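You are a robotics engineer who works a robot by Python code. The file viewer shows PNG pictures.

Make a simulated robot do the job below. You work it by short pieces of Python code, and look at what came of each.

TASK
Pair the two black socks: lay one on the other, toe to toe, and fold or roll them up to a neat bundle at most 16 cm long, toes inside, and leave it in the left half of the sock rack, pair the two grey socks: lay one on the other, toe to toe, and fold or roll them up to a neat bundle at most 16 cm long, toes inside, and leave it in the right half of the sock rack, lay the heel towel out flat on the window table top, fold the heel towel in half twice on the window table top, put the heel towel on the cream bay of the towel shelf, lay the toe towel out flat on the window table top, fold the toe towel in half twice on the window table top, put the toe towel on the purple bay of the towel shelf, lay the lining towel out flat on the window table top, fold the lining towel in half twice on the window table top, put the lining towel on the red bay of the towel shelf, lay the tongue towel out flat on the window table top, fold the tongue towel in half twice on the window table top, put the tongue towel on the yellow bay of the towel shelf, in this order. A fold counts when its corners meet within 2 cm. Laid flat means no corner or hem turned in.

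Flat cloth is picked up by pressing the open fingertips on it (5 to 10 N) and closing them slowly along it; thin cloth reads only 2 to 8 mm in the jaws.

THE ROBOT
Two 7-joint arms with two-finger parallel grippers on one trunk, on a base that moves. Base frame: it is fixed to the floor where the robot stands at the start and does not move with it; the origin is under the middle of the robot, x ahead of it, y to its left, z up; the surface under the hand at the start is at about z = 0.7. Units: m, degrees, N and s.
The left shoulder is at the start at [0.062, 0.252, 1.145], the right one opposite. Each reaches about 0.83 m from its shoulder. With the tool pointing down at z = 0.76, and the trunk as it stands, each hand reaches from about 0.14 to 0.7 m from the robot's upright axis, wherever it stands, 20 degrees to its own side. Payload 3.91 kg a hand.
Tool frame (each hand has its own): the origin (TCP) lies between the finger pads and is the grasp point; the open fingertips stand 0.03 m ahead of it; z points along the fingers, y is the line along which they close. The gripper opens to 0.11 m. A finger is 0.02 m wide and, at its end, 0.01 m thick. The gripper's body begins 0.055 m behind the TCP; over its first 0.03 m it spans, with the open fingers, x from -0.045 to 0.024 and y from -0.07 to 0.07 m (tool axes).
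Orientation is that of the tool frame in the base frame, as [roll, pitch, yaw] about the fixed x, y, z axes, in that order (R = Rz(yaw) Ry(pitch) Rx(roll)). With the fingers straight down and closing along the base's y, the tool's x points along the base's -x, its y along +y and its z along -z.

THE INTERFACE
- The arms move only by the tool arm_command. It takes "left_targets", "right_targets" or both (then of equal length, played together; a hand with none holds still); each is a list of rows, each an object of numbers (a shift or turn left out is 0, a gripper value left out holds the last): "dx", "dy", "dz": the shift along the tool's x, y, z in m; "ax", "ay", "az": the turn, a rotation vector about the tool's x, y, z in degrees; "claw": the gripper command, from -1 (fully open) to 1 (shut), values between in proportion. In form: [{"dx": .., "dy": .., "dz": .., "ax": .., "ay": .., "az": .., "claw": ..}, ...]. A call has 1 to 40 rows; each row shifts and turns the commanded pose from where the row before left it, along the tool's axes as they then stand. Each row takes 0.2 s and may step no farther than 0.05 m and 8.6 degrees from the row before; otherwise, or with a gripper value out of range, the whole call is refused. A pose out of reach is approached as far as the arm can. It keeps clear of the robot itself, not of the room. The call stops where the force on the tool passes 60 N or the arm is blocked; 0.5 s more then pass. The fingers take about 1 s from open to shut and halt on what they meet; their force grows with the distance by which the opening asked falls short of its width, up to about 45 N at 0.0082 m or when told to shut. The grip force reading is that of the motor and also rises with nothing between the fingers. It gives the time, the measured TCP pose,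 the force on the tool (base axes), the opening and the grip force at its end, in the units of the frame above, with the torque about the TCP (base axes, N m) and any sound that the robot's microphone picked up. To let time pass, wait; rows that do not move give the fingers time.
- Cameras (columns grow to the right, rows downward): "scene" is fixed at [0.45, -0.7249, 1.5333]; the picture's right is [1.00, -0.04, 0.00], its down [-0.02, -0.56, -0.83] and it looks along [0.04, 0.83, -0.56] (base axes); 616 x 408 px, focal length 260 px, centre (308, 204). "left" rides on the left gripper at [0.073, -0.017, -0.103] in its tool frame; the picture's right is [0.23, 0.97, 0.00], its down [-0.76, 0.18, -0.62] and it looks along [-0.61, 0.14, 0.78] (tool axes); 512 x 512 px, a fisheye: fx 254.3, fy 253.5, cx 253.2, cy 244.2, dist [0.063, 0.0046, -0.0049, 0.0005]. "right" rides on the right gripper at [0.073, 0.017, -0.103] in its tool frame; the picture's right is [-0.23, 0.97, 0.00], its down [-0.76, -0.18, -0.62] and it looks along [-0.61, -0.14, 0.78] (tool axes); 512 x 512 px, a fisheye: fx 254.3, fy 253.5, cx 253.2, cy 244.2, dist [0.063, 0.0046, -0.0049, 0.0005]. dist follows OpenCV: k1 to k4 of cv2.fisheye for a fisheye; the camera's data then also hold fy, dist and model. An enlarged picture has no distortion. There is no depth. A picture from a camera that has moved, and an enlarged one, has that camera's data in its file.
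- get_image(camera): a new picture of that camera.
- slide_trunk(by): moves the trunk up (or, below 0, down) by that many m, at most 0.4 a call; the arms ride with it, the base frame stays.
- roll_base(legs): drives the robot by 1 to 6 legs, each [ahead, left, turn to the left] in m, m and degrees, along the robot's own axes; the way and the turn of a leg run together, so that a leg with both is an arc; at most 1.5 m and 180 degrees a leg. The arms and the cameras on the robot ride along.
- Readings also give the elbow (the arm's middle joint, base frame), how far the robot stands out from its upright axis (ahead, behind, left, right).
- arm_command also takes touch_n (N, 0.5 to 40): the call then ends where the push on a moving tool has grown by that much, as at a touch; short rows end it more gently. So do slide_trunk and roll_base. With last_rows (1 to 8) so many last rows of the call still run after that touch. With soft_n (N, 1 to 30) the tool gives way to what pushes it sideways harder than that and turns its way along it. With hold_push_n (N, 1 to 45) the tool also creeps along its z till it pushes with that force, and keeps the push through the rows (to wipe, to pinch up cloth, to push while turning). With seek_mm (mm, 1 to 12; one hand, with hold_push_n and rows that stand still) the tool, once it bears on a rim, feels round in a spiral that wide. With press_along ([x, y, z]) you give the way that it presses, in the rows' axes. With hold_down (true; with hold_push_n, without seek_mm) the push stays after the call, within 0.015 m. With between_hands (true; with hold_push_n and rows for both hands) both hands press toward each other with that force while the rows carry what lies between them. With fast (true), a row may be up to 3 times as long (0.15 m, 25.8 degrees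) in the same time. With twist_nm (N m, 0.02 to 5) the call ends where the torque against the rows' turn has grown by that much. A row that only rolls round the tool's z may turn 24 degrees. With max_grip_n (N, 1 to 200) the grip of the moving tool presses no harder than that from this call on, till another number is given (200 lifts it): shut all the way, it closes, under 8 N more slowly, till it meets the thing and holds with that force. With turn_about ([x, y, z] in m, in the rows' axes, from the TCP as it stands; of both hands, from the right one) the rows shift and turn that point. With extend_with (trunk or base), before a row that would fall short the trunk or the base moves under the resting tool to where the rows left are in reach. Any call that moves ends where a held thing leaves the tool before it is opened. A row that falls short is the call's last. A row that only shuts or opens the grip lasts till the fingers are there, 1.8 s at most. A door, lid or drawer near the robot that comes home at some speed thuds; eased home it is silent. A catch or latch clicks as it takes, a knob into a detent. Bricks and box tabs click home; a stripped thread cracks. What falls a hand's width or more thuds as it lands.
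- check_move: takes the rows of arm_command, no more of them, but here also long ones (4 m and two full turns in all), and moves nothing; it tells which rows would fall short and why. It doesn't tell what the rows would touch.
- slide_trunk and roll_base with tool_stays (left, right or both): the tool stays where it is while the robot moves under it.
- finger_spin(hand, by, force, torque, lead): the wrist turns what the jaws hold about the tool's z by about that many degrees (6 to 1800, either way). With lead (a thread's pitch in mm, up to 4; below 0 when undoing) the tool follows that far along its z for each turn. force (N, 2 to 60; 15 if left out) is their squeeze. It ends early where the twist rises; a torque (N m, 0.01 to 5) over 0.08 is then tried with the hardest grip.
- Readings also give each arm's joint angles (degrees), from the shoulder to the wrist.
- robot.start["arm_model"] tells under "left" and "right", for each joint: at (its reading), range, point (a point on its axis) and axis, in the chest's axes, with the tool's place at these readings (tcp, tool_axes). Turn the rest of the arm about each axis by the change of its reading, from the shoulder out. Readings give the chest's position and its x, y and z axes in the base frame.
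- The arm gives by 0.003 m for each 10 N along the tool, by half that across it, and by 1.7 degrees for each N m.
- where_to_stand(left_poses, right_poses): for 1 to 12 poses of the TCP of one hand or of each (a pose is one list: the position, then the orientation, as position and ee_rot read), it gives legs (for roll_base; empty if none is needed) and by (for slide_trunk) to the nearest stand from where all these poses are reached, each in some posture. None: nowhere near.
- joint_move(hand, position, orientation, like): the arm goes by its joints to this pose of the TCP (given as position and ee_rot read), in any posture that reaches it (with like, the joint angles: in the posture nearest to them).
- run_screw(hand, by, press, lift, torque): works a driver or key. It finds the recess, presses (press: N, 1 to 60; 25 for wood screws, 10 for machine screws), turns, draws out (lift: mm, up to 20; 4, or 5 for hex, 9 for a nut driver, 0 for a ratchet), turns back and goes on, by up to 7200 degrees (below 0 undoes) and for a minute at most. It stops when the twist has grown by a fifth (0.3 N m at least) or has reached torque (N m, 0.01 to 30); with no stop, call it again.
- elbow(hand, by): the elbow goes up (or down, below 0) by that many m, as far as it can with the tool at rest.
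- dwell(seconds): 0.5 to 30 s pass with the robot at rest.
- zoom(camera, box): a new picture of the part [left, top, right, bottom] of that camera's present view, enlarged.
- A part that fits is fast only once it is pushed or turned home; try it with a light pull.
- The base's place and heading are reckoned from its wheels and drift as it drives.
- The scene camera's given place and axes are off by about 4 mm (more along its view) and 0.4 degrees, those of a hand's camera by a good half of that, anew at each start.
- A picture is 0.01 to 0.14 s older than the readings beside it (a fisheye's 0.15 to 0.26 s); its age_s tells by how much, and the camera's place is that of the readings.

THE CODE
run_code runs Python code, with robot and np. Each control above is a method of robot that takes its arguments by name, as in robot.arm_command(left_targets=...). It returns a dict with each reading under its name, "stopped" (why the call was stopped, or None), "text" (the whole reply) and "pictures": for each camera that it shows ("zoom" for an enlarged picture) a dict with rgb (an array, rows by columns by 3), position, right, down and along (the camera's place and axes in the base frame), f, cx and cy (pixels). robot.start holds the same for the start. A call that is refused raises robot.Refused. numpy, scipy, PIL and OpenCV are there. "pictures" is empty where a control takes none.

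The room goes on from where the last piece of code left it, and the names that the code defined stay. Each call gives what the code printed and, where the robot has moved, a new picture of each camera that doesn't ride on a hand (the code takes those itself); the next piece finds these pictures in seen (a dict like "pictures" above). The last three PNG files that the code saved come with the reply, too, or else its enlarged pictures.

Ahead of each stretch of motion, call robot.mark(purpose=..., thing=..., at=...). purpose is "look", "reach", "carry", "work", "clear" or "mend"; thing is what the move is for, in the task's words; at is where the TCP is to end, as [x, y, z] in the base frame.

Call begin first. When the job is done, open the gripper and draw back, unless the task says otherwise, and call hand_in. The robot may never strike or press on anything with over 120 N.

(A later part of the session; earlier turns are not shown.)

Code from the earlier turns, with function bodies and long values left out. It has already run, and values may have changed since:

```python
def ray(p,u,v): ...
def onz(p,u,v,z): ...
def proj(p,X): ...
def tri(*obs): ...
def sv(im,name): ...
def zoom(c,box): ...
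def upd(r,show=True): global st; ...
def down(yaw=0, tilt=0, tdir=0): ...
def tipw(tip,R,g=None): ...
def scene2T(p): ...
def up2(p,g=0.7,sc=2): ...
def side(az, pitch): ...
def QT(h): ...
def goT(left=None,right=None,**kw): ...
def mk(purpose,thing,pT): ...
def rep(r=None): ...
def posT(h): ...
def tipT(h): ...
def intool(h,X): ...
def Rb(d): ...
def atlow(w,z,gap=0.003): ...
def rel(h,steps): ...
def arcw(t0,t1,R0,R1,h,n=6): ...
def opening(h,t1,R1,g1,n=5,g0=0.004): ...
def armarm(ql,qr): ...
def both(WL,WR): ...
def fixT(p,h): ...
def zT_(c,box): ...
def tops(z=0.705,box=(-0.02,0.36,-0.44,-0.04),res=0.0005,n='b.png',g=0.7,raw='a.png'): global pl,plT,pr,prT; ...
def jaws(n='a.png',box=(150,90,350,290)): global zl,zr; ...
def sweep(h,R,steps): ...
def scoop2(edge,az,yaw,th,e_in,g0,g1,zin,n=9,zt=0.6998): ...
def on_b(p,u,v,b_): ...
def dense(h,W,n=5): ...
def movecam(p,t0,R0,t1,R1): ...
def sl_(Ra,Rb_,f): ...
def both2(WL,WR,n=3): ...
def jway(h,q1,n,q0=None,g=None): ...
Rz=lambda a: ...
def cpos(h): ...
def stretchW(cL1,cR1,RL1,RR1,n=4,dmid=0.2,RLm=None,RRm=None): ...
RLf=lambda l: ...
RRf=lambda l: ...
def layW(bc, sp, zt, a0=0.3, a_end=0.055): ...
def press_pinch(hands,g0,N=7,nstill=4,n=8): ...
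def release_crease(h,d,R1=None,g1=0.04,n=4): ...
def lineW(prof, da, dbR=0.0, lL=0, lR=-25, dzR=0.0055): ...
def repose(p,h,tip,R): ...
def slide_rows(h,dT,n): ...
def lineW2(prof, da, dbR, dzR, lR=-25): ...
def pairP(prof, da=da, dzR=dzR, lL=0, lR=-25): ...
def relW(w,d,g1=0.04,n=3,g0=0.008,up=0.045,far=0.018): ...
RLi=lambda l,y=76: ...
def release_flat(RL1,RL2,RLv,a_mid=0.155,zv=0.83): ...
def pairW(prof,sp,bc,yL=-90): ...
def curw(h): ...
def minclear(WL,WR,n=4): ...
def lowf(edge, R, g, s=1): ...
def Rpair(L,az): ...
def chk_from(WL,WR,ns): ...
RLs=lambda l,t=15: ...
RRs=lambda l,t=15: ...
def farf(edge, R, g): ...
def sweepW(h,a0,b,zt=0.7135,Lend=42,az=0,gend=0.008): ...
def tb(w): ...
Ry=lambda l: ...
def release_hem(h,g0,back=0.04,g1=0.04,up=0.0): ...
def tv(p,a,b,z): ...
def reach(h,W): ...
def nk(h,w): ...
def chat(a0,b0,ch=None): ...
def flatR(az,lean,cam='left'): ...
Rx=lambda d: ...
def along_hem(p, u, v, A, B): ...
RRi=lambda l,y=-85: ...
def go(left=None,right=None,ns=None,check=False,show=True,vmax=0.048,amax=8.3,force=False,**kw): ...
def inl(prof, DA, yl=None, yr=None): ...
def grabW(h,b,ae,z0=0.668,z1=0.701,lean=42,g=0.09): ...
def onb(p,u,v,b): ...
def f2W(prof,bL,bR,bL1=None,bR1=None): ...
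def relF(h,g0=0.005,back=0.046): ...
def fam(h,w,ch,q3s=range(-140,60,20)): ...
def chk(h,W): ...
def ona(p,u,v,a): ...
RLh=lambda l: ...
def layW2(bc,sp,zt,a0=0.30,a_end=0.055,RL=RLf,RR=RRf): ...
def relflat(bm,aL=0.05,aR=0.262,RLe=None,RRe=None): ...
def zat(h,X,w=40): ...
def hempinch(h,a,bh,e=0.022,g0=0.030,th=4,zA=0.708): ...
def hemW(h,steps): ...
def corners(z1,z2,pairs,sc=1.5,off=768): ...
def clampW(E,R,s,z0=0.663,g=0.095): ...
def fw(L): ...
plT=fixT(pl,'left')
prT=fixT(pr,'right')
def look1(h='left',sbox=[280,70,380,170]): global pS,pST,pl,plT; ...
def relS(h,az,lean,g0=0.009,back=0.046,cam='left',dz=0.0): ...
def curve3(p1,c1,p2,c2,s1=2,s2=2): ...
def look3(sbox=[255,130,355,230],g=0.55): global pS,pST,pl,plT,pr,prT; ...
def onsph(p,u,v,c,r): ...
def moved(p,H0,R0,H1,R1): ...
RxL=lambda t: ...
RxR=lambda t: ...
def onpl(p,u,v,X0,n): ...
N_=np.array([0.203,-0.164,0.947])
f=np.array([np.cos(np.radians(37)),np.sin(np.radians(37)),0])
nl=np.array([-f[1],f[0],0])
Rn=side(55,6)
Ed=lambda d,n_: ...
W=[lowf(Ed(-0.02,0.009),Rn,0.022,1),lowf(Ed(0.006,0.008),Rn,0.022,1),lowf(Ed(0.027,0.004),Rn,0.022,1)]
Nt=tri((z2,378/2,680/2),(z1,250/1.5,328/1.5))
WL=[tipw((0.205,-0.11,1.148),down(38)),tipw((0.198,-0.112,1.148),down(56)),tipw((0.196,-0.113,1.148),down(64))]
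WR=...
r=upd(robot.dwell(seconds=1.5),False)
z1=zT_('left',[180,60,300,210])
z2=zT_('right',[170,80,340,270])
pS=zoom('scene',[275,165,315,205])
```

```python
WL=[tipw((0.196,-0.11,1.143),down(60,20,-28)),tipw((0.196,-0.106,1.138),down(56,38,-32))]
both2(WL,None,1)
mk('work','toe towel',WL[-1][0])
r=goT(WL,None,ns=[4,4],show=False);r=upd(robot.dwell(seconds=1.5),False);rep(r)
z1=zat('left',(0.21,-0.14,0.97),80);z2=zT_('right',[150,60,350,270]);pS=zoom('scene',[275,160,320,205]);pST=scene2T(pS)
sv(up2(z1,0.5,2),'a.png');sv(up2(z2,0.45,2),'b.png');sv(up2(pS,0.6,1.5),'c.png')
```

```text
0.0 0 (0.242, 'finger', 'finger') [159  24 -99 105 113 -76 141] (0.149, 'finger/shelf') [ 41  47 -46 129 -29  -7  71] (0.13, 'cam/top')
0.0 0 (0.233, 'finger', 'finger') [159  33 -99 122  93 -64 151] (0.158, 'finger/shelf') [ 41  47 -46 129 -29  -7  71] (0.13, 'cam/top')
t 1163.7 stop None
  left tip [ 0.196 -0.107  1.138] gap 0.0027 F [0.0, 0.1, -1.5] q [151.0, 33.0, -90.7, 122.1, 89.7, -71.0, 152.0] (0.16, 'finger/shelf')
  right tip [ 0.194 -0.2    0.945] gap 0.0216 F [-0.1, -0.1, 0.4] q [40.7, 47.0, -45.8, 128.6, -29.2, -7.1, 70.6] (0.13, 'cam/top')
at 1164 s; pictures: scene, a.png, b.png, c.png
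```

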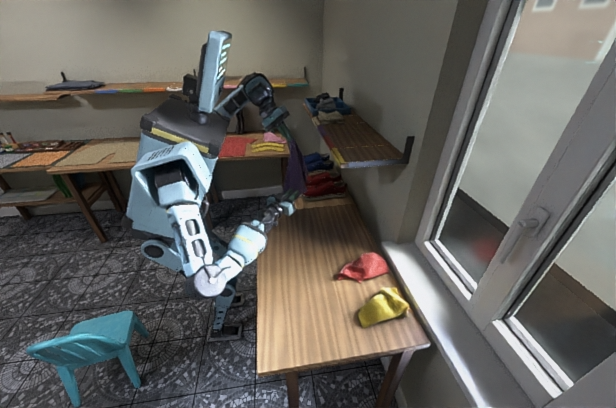

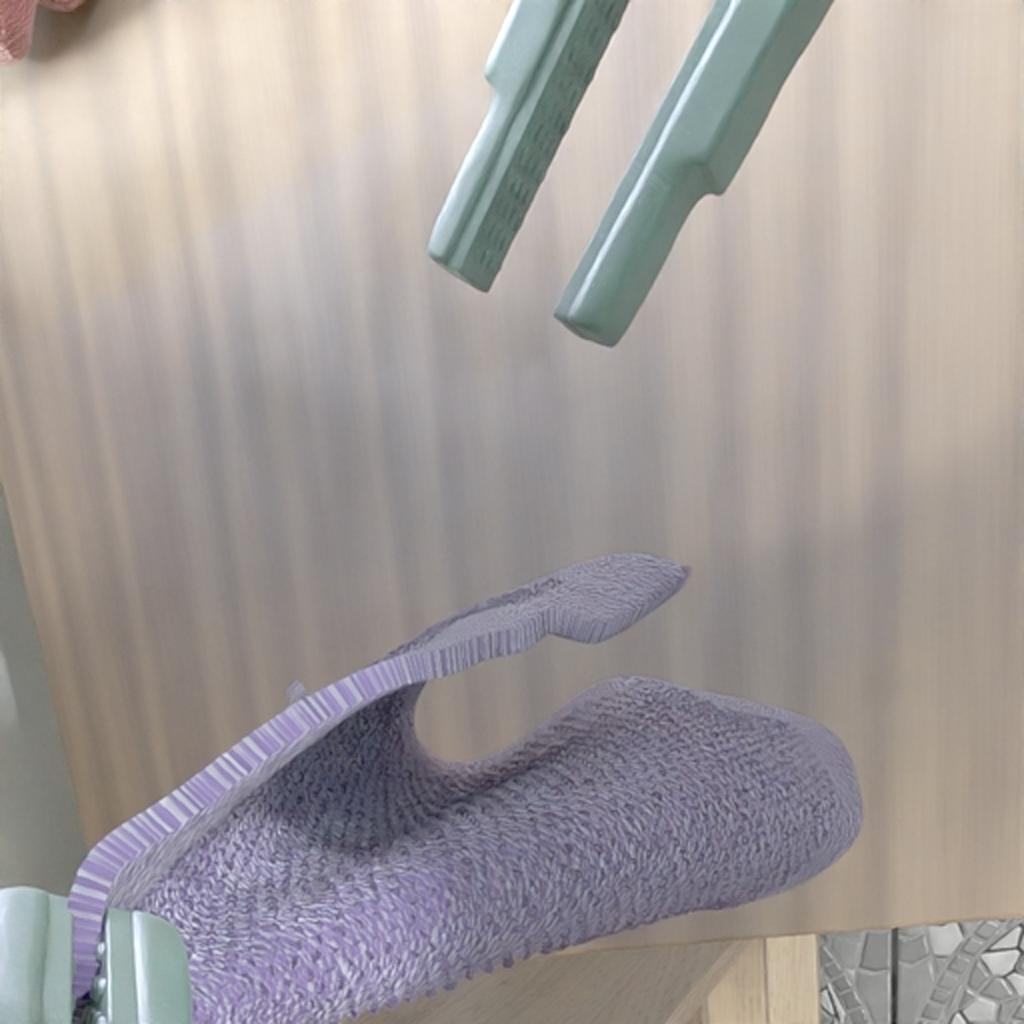

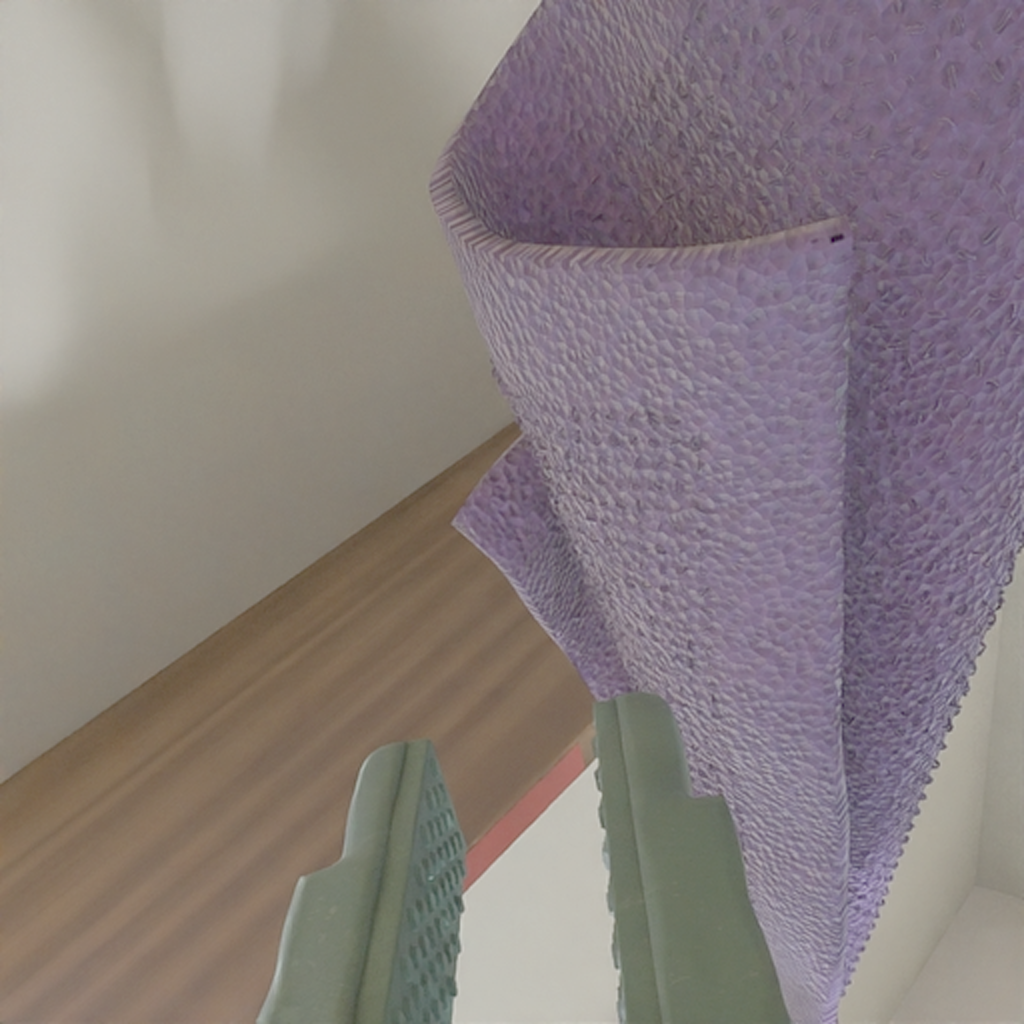

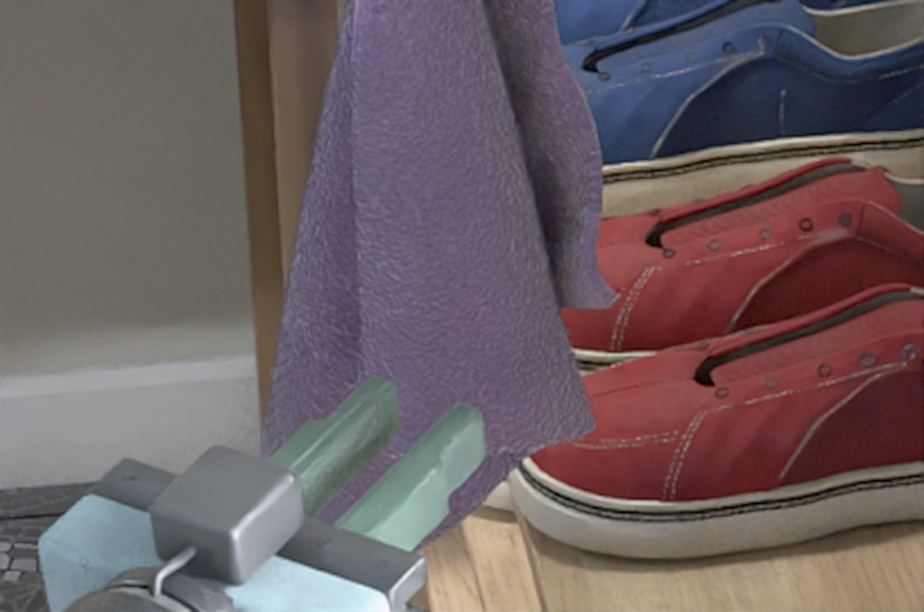

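```python
Nt=tri((z2,455/2,522/2),(pST,617/1.5,298/1.5));print(Nt,proj(z1,Nt[0])*2)
def curve3(p1,c1,p2,c2,s1=2,s2=2,tol=0.003):
    c2=np.array(c2,float);t=np.linspace(0,len(c2)-1,300);cc=np.stack([np.interp(t,np.arange(len(c2)),c2[:,k]) for k in(0,1)],1)
    for u,v in c1:
        o,d=ray(p1,u/s1,v/s1);e=[]
        for a,b in cc:
            o2,d2=ray(p2,a/s2,b/s2);n=np.cross(d,d2);e.append(abs((o2-o)@n)/np.linalg.norm(n))
        e=np.array(e);idx=[i for i in range(len(e)) if (i==0 or e[i]<=e[i-1]) and (i==len(e)-1 or e[i]<e[i+1]) and e[i]<tol]
        print((u,v),[(tri((p1,u/s1,v/s1),(p2,*(cc[i]/s2)))[0].round(3).tolist(),round(float(e[i]),4),cc[i].round().astype(int).tolist()) for i in idx])
print('low');curve3(z2,[(470,497),(495,462),(520,437)],pST,[(617,298),(605,307),(565,307)],2,1.5)
print('up');curve3(z2,[(490,555),(530,615),(570,660),(595,695)],pST,[(617,298),(600,275),(597,240),(602,190),(597,130),(580,90),(560,50)],2,1.5)
print('body');curve3(z2,[(845,225),(700,255),(560,255),(470,230),(435,190)],pST,[(357,395),(420,430),(500,455),(550,445),(595,428)],2,1.5)
```

```text
(array([ 0.26  , -0.1365,  0.943 ]), [0.0014, 0.0014]) [299.58212935 680.69162821]
low
(470, 497) [([0.253, -0.135, 0.938], 0.0, [594, 307])]
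(495, 462) [([0.251, -0.128, 0.934], 0.0, [585, 307])]
(520, 437) [([0.248, -0.122, 0.932], 0.0, [574, 307])]
up
(490, 555) [([0.256, -0.132, 0.953], 0.0, [599, 264])]
(530, 615) [([0.258, -0.122, 0.973], 0.0001, [601, 198])]
(570, 660) [([0.258, -0.112, 0.992], 0.0001, [597, 134])]
(595, 695) [([0.254, -0.11, 1.003], 0.0001, [585, 102])]
body
(845, 225) [([0.178, -0.122, 0.899], 0.0001, [374, 404])]
(700, 255) [([0.191, -0.138, 0.897], 0.0, [419, 429])]
(560, 255) [([0.209, -0.146, 0.893], 0.0002, [473, 446])]
(470, 230) [([0.226, -0.146, 0.89], 0.0, [522, 451])]
(435, 190) [([0.242, -0.135, 0.886], 0.0, [562, 441])]
at 1164 s; pictures: none, as the robot has not moved
```

```python
Rh=down(56,38,-32)
WL=[tipw((0.198,-0.104,1.138),Rz(-12)*Rh),tipw((0.203,-0.098,1.138),Rz(-38)*Rh),tipw((0.205,-0.096,1.138),Rz(-50)*Rh)]
WR=[tipw((0.194,-0.2,0.945),side(52,6)),tipw((0.197,-0.202,0.945),side(56,6)),tipw((0.20,-0.203,0.945),side(58,6))]
minclear(WL,WR,2)
mk('reach','toe towel',WR[-1][0])
r=goT(WL,WR,ns=[3,4,3],show=False);r=upd(robot.dwell(seconds=1.5),False);rep(r)
z1=zat('left',(0.21,-0.14,0.97),80);z2=zT_('right',[150,60,350,270]);pS=zoom('scene',[275,160,320,205]);pST=scene2T(pS)
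sv(up2(z1,0.5,1.5),'a.png');sv(up2(z2,0.45,2),'b.png');sv(up2(pS,0.6,1.5),'c.png')
```

```text
armarm (0.235, 'finger', 'finger', 0) L (0.123, 'body/shelf', 5) R (0.13, 'cam/top', 0) err 0
t 1168.4 stop None
  left tip [ 0.205 -0.096  1.138] gap 0.0027 F [-0.5, -0.8, 0.0] q [133.6, 40.4, -78.6, 107.1, 115.8, -69.0, 77.2] (0.122, 'body/shelf')
  right tip [ 0.201 -0.202  0.945] gap 0.0216 F [0.3, -0.3, 0.0] q [45.3, 49.3, -46.5, 124.0, -26.2, 3.6, 73.2] (0.131, 'cam/top')
at 1169 s; pictures: scene, a.png, b.png, c.png
```

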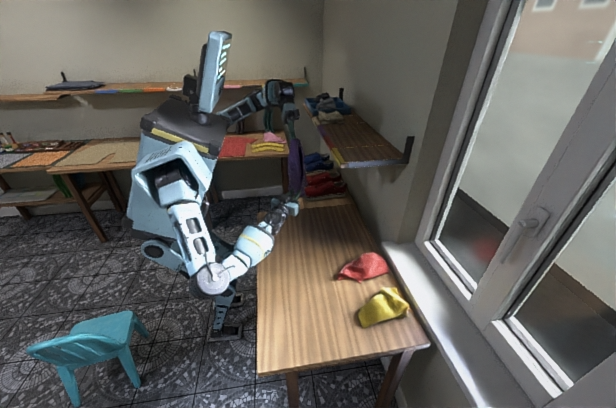

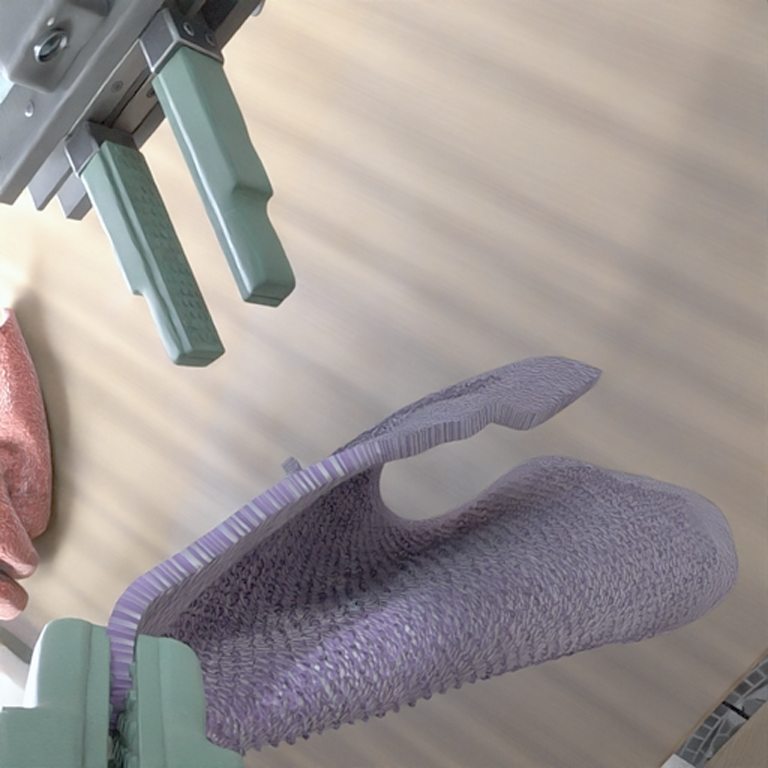

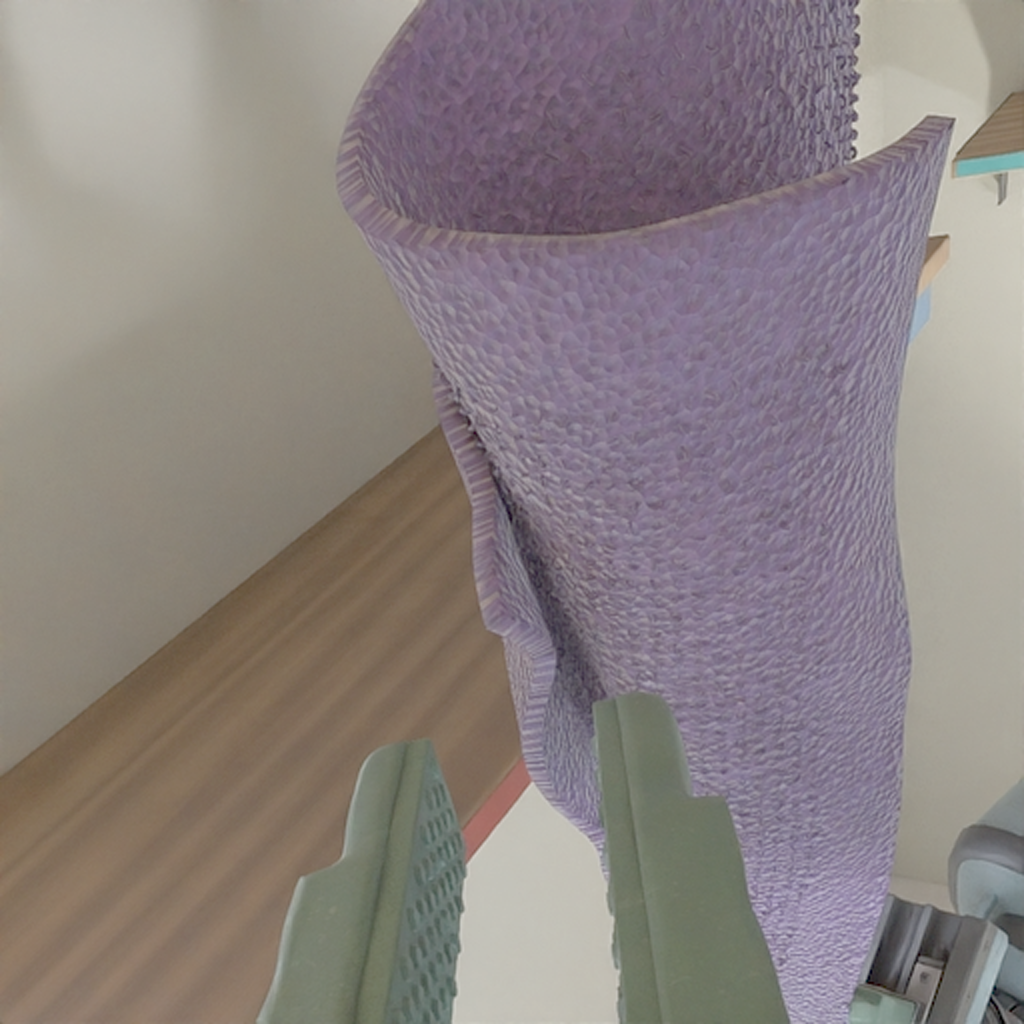

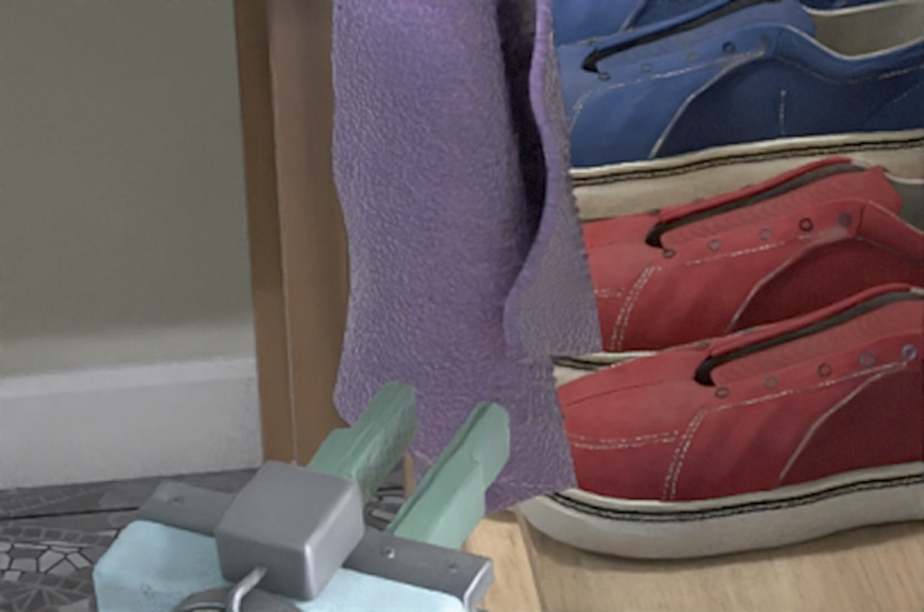

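```python
Nt=tri((z2,497/2,628/2),(pST,513/1.5,357/1.5),(z1,288/1.5,459/1.5));print(Nt,tri((z2,497/2,628/2),(z1,288/1.5,459/1.5)))
print('low');curve3(z2,[(487,570),(483,500),(460,440),(440,385)],pST,[(513,357),(550,357),(602,352)],2,1.5)
print('up');curve3(z2,[(540,655),(537,710),(537,770),(565,812)],pST,[(513,357),(508,320),(525,275),(548,215),(548,160),(535,100),(540,30)],2,1.5)
print('body');curve3(z2,[(945,120),(800,195),(600,245),(470,245),(400,235),(355,205),(345,170)],pST,[(335,405),(400,450),(450,490),(500,505),(540,495),(578,485)],2,1.5)
```

```text
(array([ 0.2236, -0.1676,  0.9422]), [0.0015, 0.0034, 0.0033]) (array([ 0.2258, -0.1652,  0.9455]), [0.0003, 0.0003])
low
(487, 570) [([0.227, -0.162, 0.936], 0.0, [530, 357])]
(483, 500) [([0.233, -0.151, 0.929], 0.0, [543, 357])]
(460, 440) [([0.243, -0.14, 0.923], 0.0, [568, 355])]
(440, 385) [([0.253, -0.13, 0.917], 0.0, [591, 353])]
up
(540, 655) [([0.221, -0.162, 0.953], 0.0, [509, 316])]
(537, 710) [([0.227, -0.159, 0.968], 0.0, [527, 271])]
(537, 770) [([0.235, -0.155, 0.988], 0.0, [548, 209])]
(565, 812) [([0.236, -0.149, 1.005], 0.0, [547, 153])]
body
(945, 120) [([0.166, -0.111, 0.892], 0.0, [339, 408])]
(800, 195) [([0.179, -0.135, 0.893], 0.0001, [382, 437])]
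(600, 245) [([0.195, -0.161, 0.89], 0.0, [439, 481])]
(470, 245) [([0.209, -0.169, 0.886], 0.0001, [483, 500])]
(400, 235) [([0.221, -0.169, 0.884], 0.0, [515, 501])]
(355, 205) [([0.234, -0.161, 0.881], 0.0, [549, 493])]
(345, 170) [([0.239, -0.154, 0.878], 0.0, [563, 489])]
at 1169 s; pictures: none, as the robot has not moved
```

```python
print(tri((z2,943/2,122/2),(z1,602/1.5,372/1.5)))
curve3(z2,[(800,195),(600,245),(470,245),(400,235),(355,205),(345,170)],z1,[(602,372),(580,360),(550,357),(480,380),(400,415),(330,455),(350,520),(400,525),(450,512)],2,1.5)
zz2=zT_('right',[225,130,285,230]);sv(up2(zz2,0.45,2),'b.png')
for X in[(0.2245,-0.166,0.9435),(0.235,-0.150,0.945),(0.228,-0.146,0.945),(0.217,-0.154,0.945)]: print(proj(zz2,X)*2,intool('right',X))
```

```text
(array([ 0.17  , -0.0988,  0.8947]), [0.0001, 0.0001])
(800, 195) [([0.182, -0.126, 0.895], 0.0002, [506, 371])]
(600, 245) [([0.203, -0.148, 0.893], 0.0003, [422, 405])]
(470, 245) [([0.216, -0.16, 0.888], 0.0002, [384, 424]), ([0.239, -0.13, 0.895], 0.0002, [413, 522])]
(400, 235) [([0.223, -0.166, 0.884], 0.0002, [367, 434]), ([0.245, -0.139, 0.89], 0.0001, [390, 524])]
(355, 205) [([0.226, -0.169, 0.88], 0.0002, [362, 437]), ([0.249, -0.144, 0.884], 0.0001, [382, 523])]
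(345, 170) [([0.226, -0.169, 0.876], 0.0001, [365, 435]), ([0.249, -0.142, 0.88], 0.0002, [388, 524])]
[420.99828027 458.77343792] [ 0.0063 -0.0006  0.0728]
[421.58033042 358.15573653] [ 0.0069 -0.0008  0.0919]
[519.34183159 337.19366131] [0.0069 0.0073 0.0915]
[588.89463133 398.75738154] [0.0055 0.0122 0.0789]
at 1169 s; pictures: b.png
```

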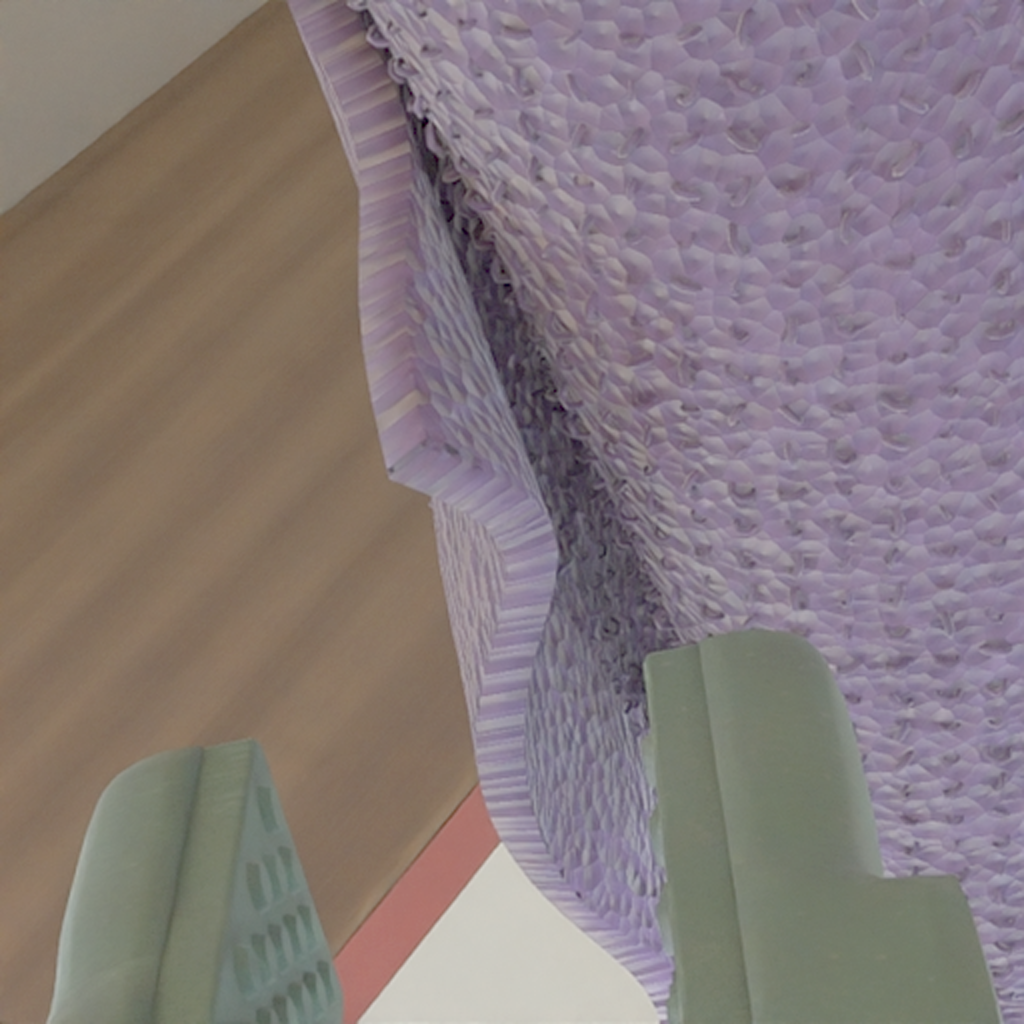

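```python
P0,R0=posT('right'),QT('right');Rn=R0*Rz(-10);g=0.018
Et=lambda x,y,z:P0+R0.apply([x,y,z])
W=[lowf(Et(0.006,0.0052,0.064),Rn,g,1),lowf(Et(0.006,0.0035,0.083),Rn,g,1),lowf(Et(0.006,-0.002,0.102),Rn,g,1),lowf(Et(0.006,-0.004,0.103),Rn,0.0,1)]
mk('reach','toe towel',W[-1][0])
r=goT(None,W,ns=[3,1,1,2],show=False);rep(r)
z1=zat('left',tipT('right'),50);z2=zT_('right',[200,130,320,260]);pS=zoom('scene',[275,165,315,205]);pST=scene2T(pS)
sv(up2(z1,0.5,1.5),'a.png');sv(up2(z2,0.45,2),'b.png');sv(up2(pS,0.6,1.5),'c.png')
```

```text
t 1170.4 stop None
  left tip [ 0.205 -0.096  1.138] gap 0.0027 F [0.0, -0.3, 0.0] q [133.6, 40.4, -78.6, 107.1, 115.8, -69.0, 77.2] (0.122, 'body/shelf')
  right tip [ 0.244 -0.143  0.947] gap 0.0024 F [-0.1, -0.1, -0.3] q [59.0, 39.9, -57.8, 115.5, -30.2, -1.6, 67.9] (0.131, 'cam/top')
at 1172 s; pictures: scene, a.png, b.png, c.png
```

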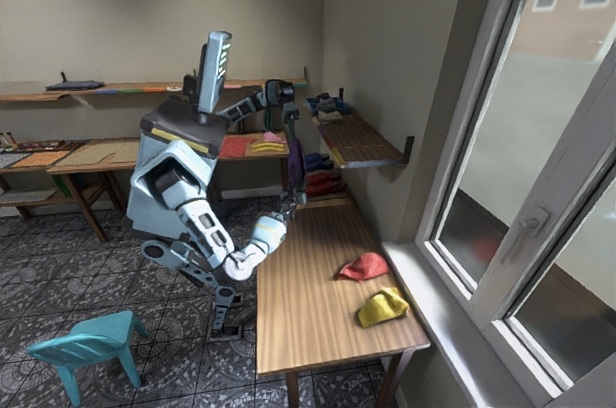

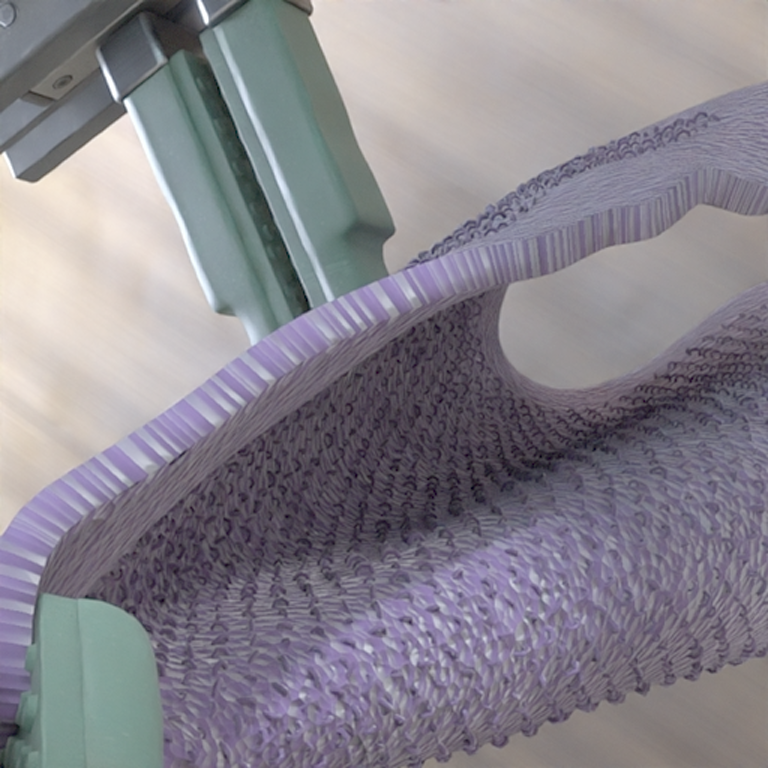

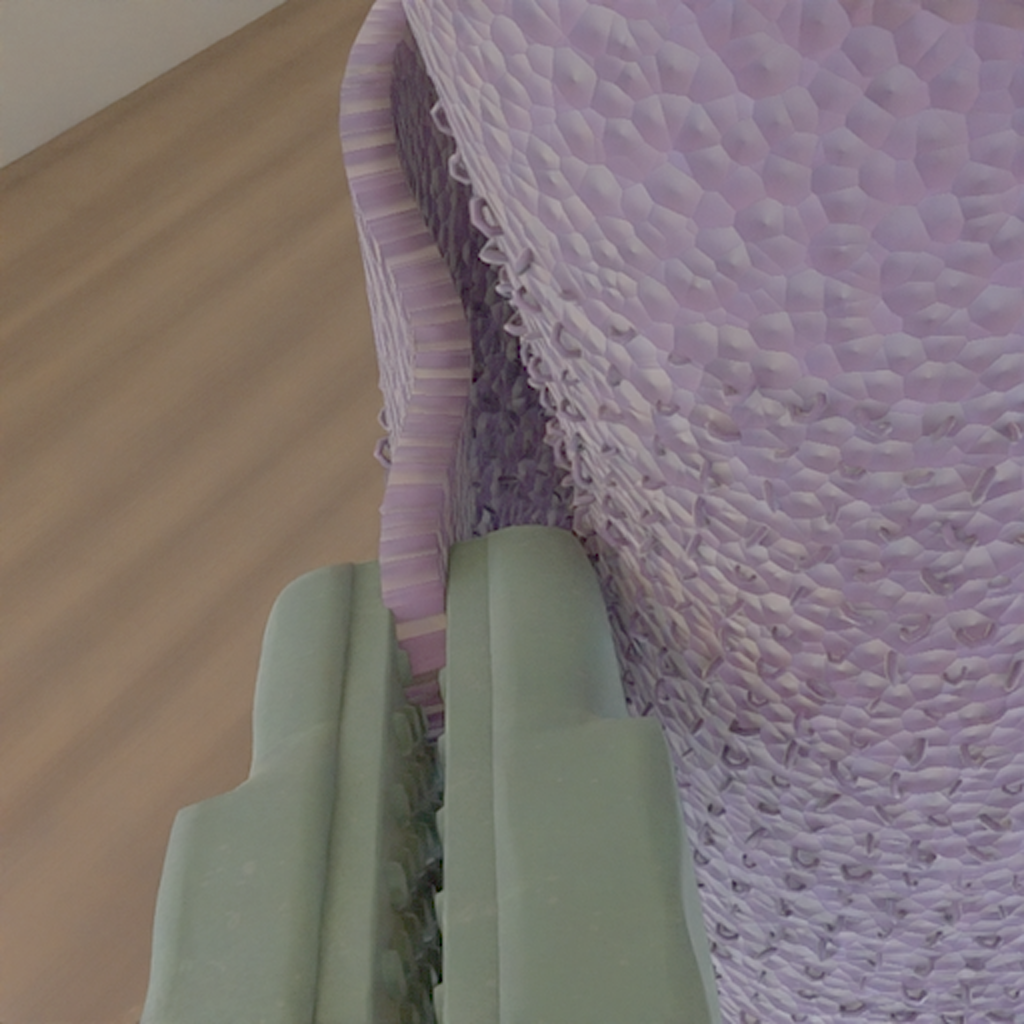

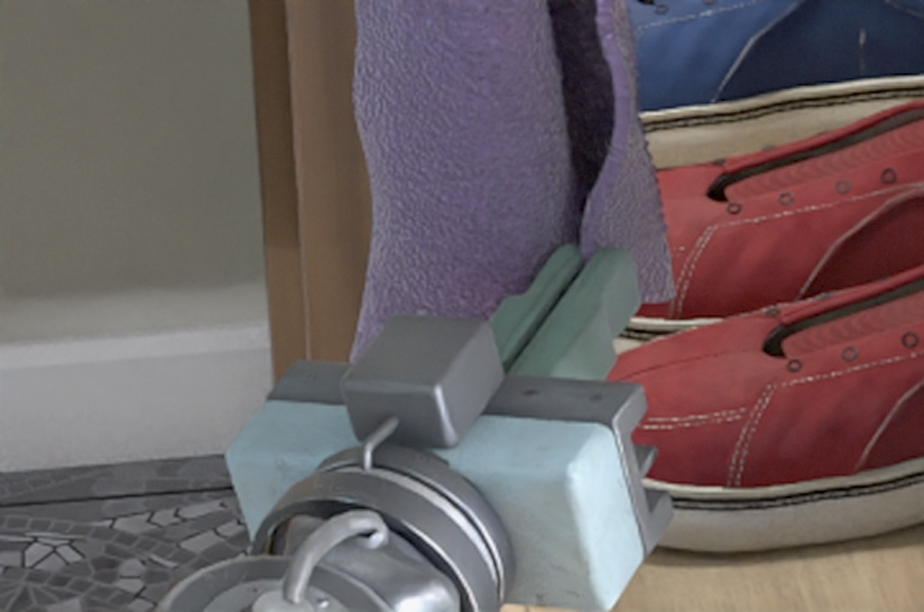

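```python
def toolray(h,p,u,v,xs):
    o,d=ray(p,u,v);o=QT(h).inv().apply(o-posT(h));d=QT(h).inv().apply(d);return [(o+d*(x-o[0])/d[0]).round(4) for x in xs]
print(toolray('right',z2,432/2,730/2,(0.008,0.004,0.0,-0.004)),toolray('right',z2,412/2,560/2,(0.018,0.014)))
offL=np.array([0.005,0,0.006]);offR=np.array([0.001,0,0.011])
print(np.linalg.norm(cpos('left')-cpos('right')))
bc=-0.152
WL,WR=stretchW(np.array([0.28,bc+0.118,0.99]),np.array([0.28,bc-0.118,0.99]),RLf(45),RRf(45),dmid=0.215)
goT(WL,WR,ns=[5]*4,check=True);both2(WL,WR,2)
for a,b in zip(WL,WR): print((a[0]+a[1].apply(offL)).round(3),(b[0]+b[1].apply(offR)).round(3))
```

```text
[array([0.008 , 0.0046, 0.0051]), array([0.004 , 0.0035, 0.0114]), array([0.    , 0.0025, 0.0178]), array([-0.004 ,  0.0015,  0.0241])] [array([0.018 , 0.0056, 0.0105]), array([0.014 , 0.0045, 0.0183])]
0.22937256216586732
[5, 5, 5, 5] every row is in reach
0.0 0.0 (0.218, 'finger', 'body') [133  40 -80 107 111 -72  65] (0.105, 'body/shelf') [ 73  47 -71 118 -25  -8  66] (0.138, 'body/shelf')
0.0 0.0 (0.208, 'finger', 'body') [133  39 -82 109 105 -73  53] (0.092, 'body/shelf') [ 89  52 -85 121 -16 -13  62] (0.123, 'body/shelf')
0.0 0.0 (0.199, 'finger', 'body') [133  39 -84 111  98 -73  42] (0.081, 'body/shelf') [105  53 -99 122  -6 -17  55] (0.111, 'body/shelf')
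0.0 0.0 (0.196, 'finger', 'body') [133  40 -86 114  91 -72  32] (0.073, 'body/shelf') [ 120   53 -112  124    4  -20   48] (0.101, 'body/shelf')
0.0 0.0 (0.187, 'body', 'body') [132  40 -90 117  82 -69  23] (0.066, 'body/shelf') [ 133   49 -123  124   13  -23   42] (0.091, 'body/shelf')
0.0 0.0 (0.177, 'body', 'body') [130  41 -93 120  71 -66  15] (0.063, 'body/shelf') [ 144   45 -131  125   22  -26   37] (0.082, 'body/shelf')
0.0 0.0 (0.179, 'body', 'body') [128  42 -97 122  59 -62   7] (0.064, 'body/shelf') [ 153   39 -138  125   30  -28   32] (0.073, 'body/shelf')
0.0 0.0 (0.195, 'body', 'body') [ 126   43 -102  124   47  -57   -1] (0.065, 'body/shelf') [ 160   32 -144  124   37  -30   28] (0.066, 'body/shelf')
[ 0.218 -0.063  1.12 ] [ 0.246 -0.194  0.951]
[ 0.238 -0.048  1.081] [ 0.258 -0.224  0.959]
[ 0.259 -0.042  1.037] [ 0.269 -0.247  0.973]
[ 0.28  -0.034  0.99 ] [ 0.28 -0.27  0.99]
at 1172 s; pictures: scene
```

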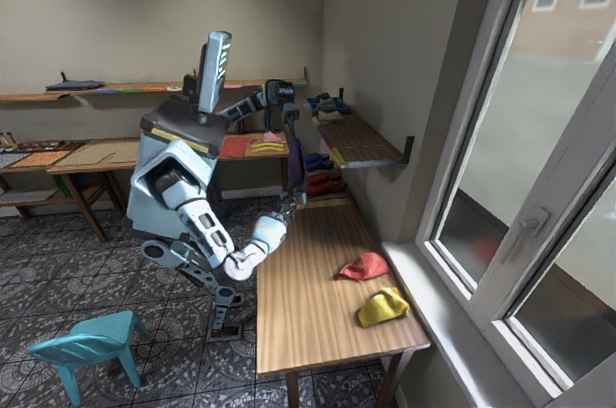

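```python
offR=np.array([0.004,0,0.011])
WL,WR=stretchW(np.array([0.28,bc+0.118,0.99]),np.array([0.28,bc-0.118,0.99]),RLf(45),RRf(45),dmid=0.215)
mk('work','toe towel',WL[-1][0])
r=goT(WL,WR,ns=[5]*4,show=False);r=upd(robot.dwell(seconds=0.5),False);rep(r)
look3([240,130,380,260])
```

```text
t 1177.0 stop None
  left tip [ 0.293 -0.043  0.975] gap 0.0027 F [0.3, -0.3, -1.1] q [125.7, 43.9, -101.1, 124.1, 47.3, -58.3, -1.4] (0.066, 'body/shelf')
  right tip [ 0.294 -0.26   0.979] gap 0.0024 F [0.2, 0.0, 0.2] q [158.9, 33.2, -141.5, 124.0, 39.7, -30.8, 24.2] (0.065, 'body/shelf')
at 1178 s; pictures: scene, a.png, b.png
```

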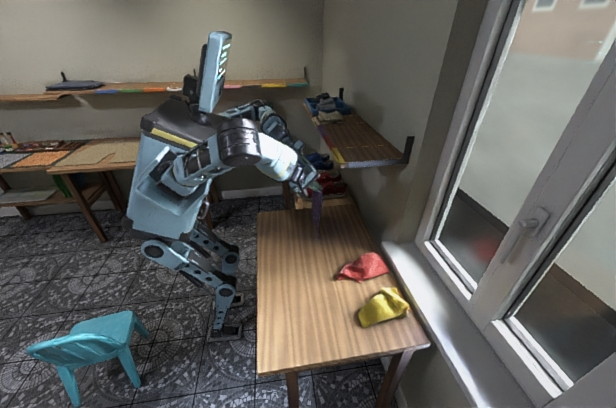

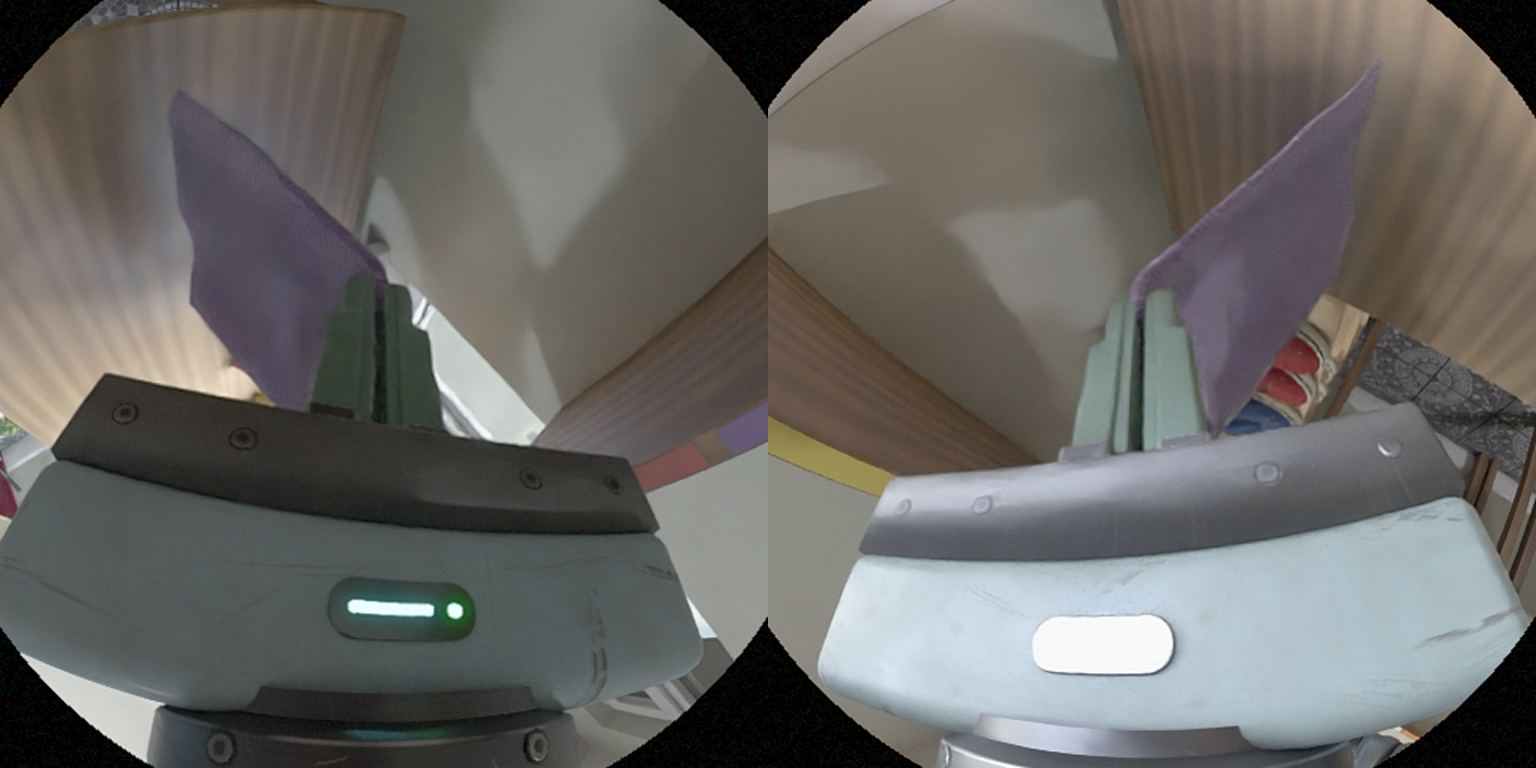

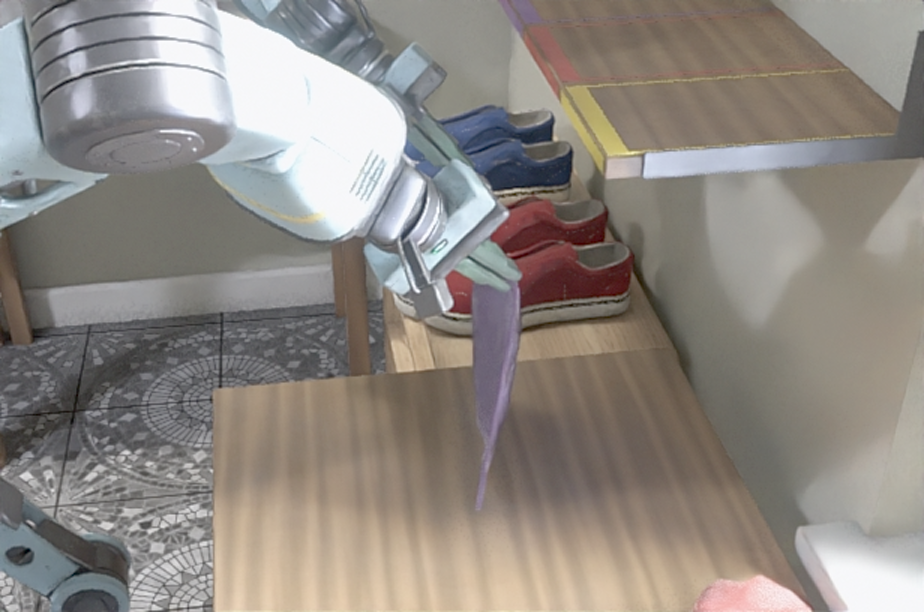

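```python
BLc=tri((plT,178/1.5,90/1.5),(prT,(1338-768)/1.5,280/1.5));BRc=tri((plT,190/1.5,305/1.5),(prT,(1380-768)/1.5,61/1.5));print(BLc,BRc,np.linalg.norm(BLc[0]-BRc[0]))
print(cpos('left'),cpos('right'))
WL,WR=layW2(bc,0.242,0.946,a0=0.29,a_end=0.055)
goT(WL,WR,ns=[2,2,2,3,4,3,2],check=True);minclear(WL,WR,2)
```

```text
(array([ 0.2915, -0.0456,  0.7208]), [0.0101, 0.0101]) (array([ 0.2773, -0.2878,  0.7282]), [0.002, 0.002]) 0.2427287374828123
[ 0.2787304  -0.02978122  0.99018905] [ 0.28218448 -0.27054773  0.99080245]
[2, 2, 2, 3, 4, 3, 2] every row is in reach
armarm (0.198, 'body', 'body', 0) L (0.03, 'finger/top', 13) R (0.029, 'finger/top', 13) err 0
at 1180 s; pictures: scene
```

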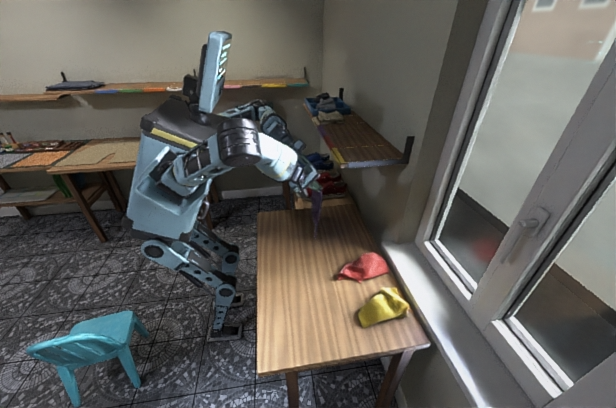

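```python
a1=zat('left',BLc[0],25);a2=zat('right',BLc[0]+[0,0.015,0],25);a3=zat('left',BRc[0],25);a4=zat('right',BRc[0],25)
sv(np.vstack([np.hstack([up2(a1,0.55,1),up2(a2,0.55,1)]),np.hstack([up2(a3,0.55,1),up2(a4,0.55,1)])]),'a.png')
```

```text
at 1180 s; pictures: a.png
```

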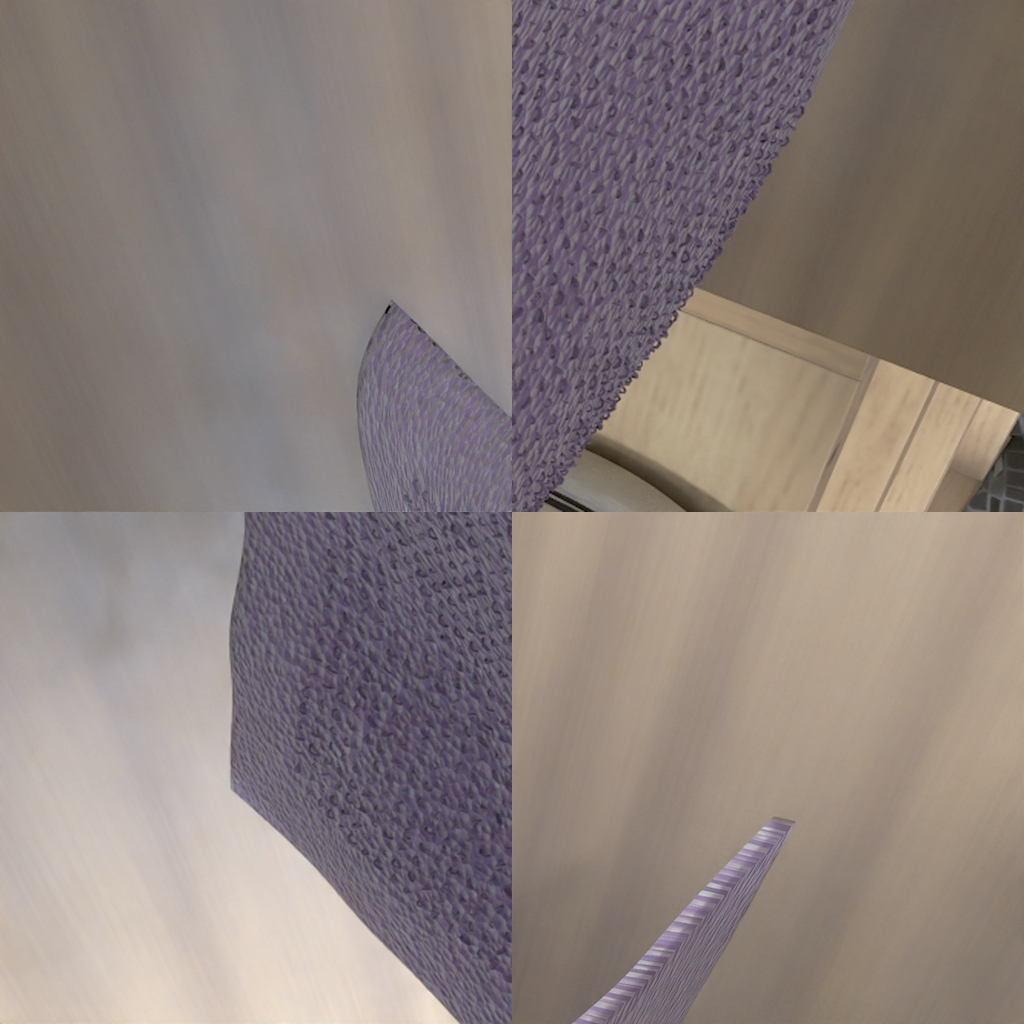

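```python
BRc=tri((a3,232,790-512),(a4,785-512,820-512));print(BRc,onz(a1,392,301,BRc[0][2]))
zt=round(float(0.99-(BRc[0][2]-0.7025)-0.003),3);print(zt)
if 0.94<zt<0.975:
    WL,WR=layW2(bc,0.242,zt,a0=0.295,a_end=0.055)
    mk('work','toe towel',WL[-1][0])
    r=goT(WL,WR,ns=[2,2,2,3,4,3,2],show=False);rep(r)
    tops(0.704,(-0.02,0.38,-0.34,0.04),0.0005,g=0.55)
```

```text
(array([ 0.2681, -0.2856,  0.7286]), [0.0005, 0.0005]) [ 0.30796716 -0.04409749  0.7286    ]
0.961
t 1184.2 stop None
  left tip [ 0.063 -0.046  0.712] gap 0.0027 F [-0.2, 0.4, 0.1] q [91.9, 42.1, -116.5, 134.3, 18.2, -62.1, 20.0] (0.03, 'finger/top')
  right tip [ 0.06  -0.261  0.711] gap 0.0024 F [-1.2, 0.3, 0.3] q [100.6, 46.1, -126.7, 135.4, 15.8, -54.4, 22.2] (0.029, 'finger/top')
at 1184 s; pictures: scene, b.png, a.png
```

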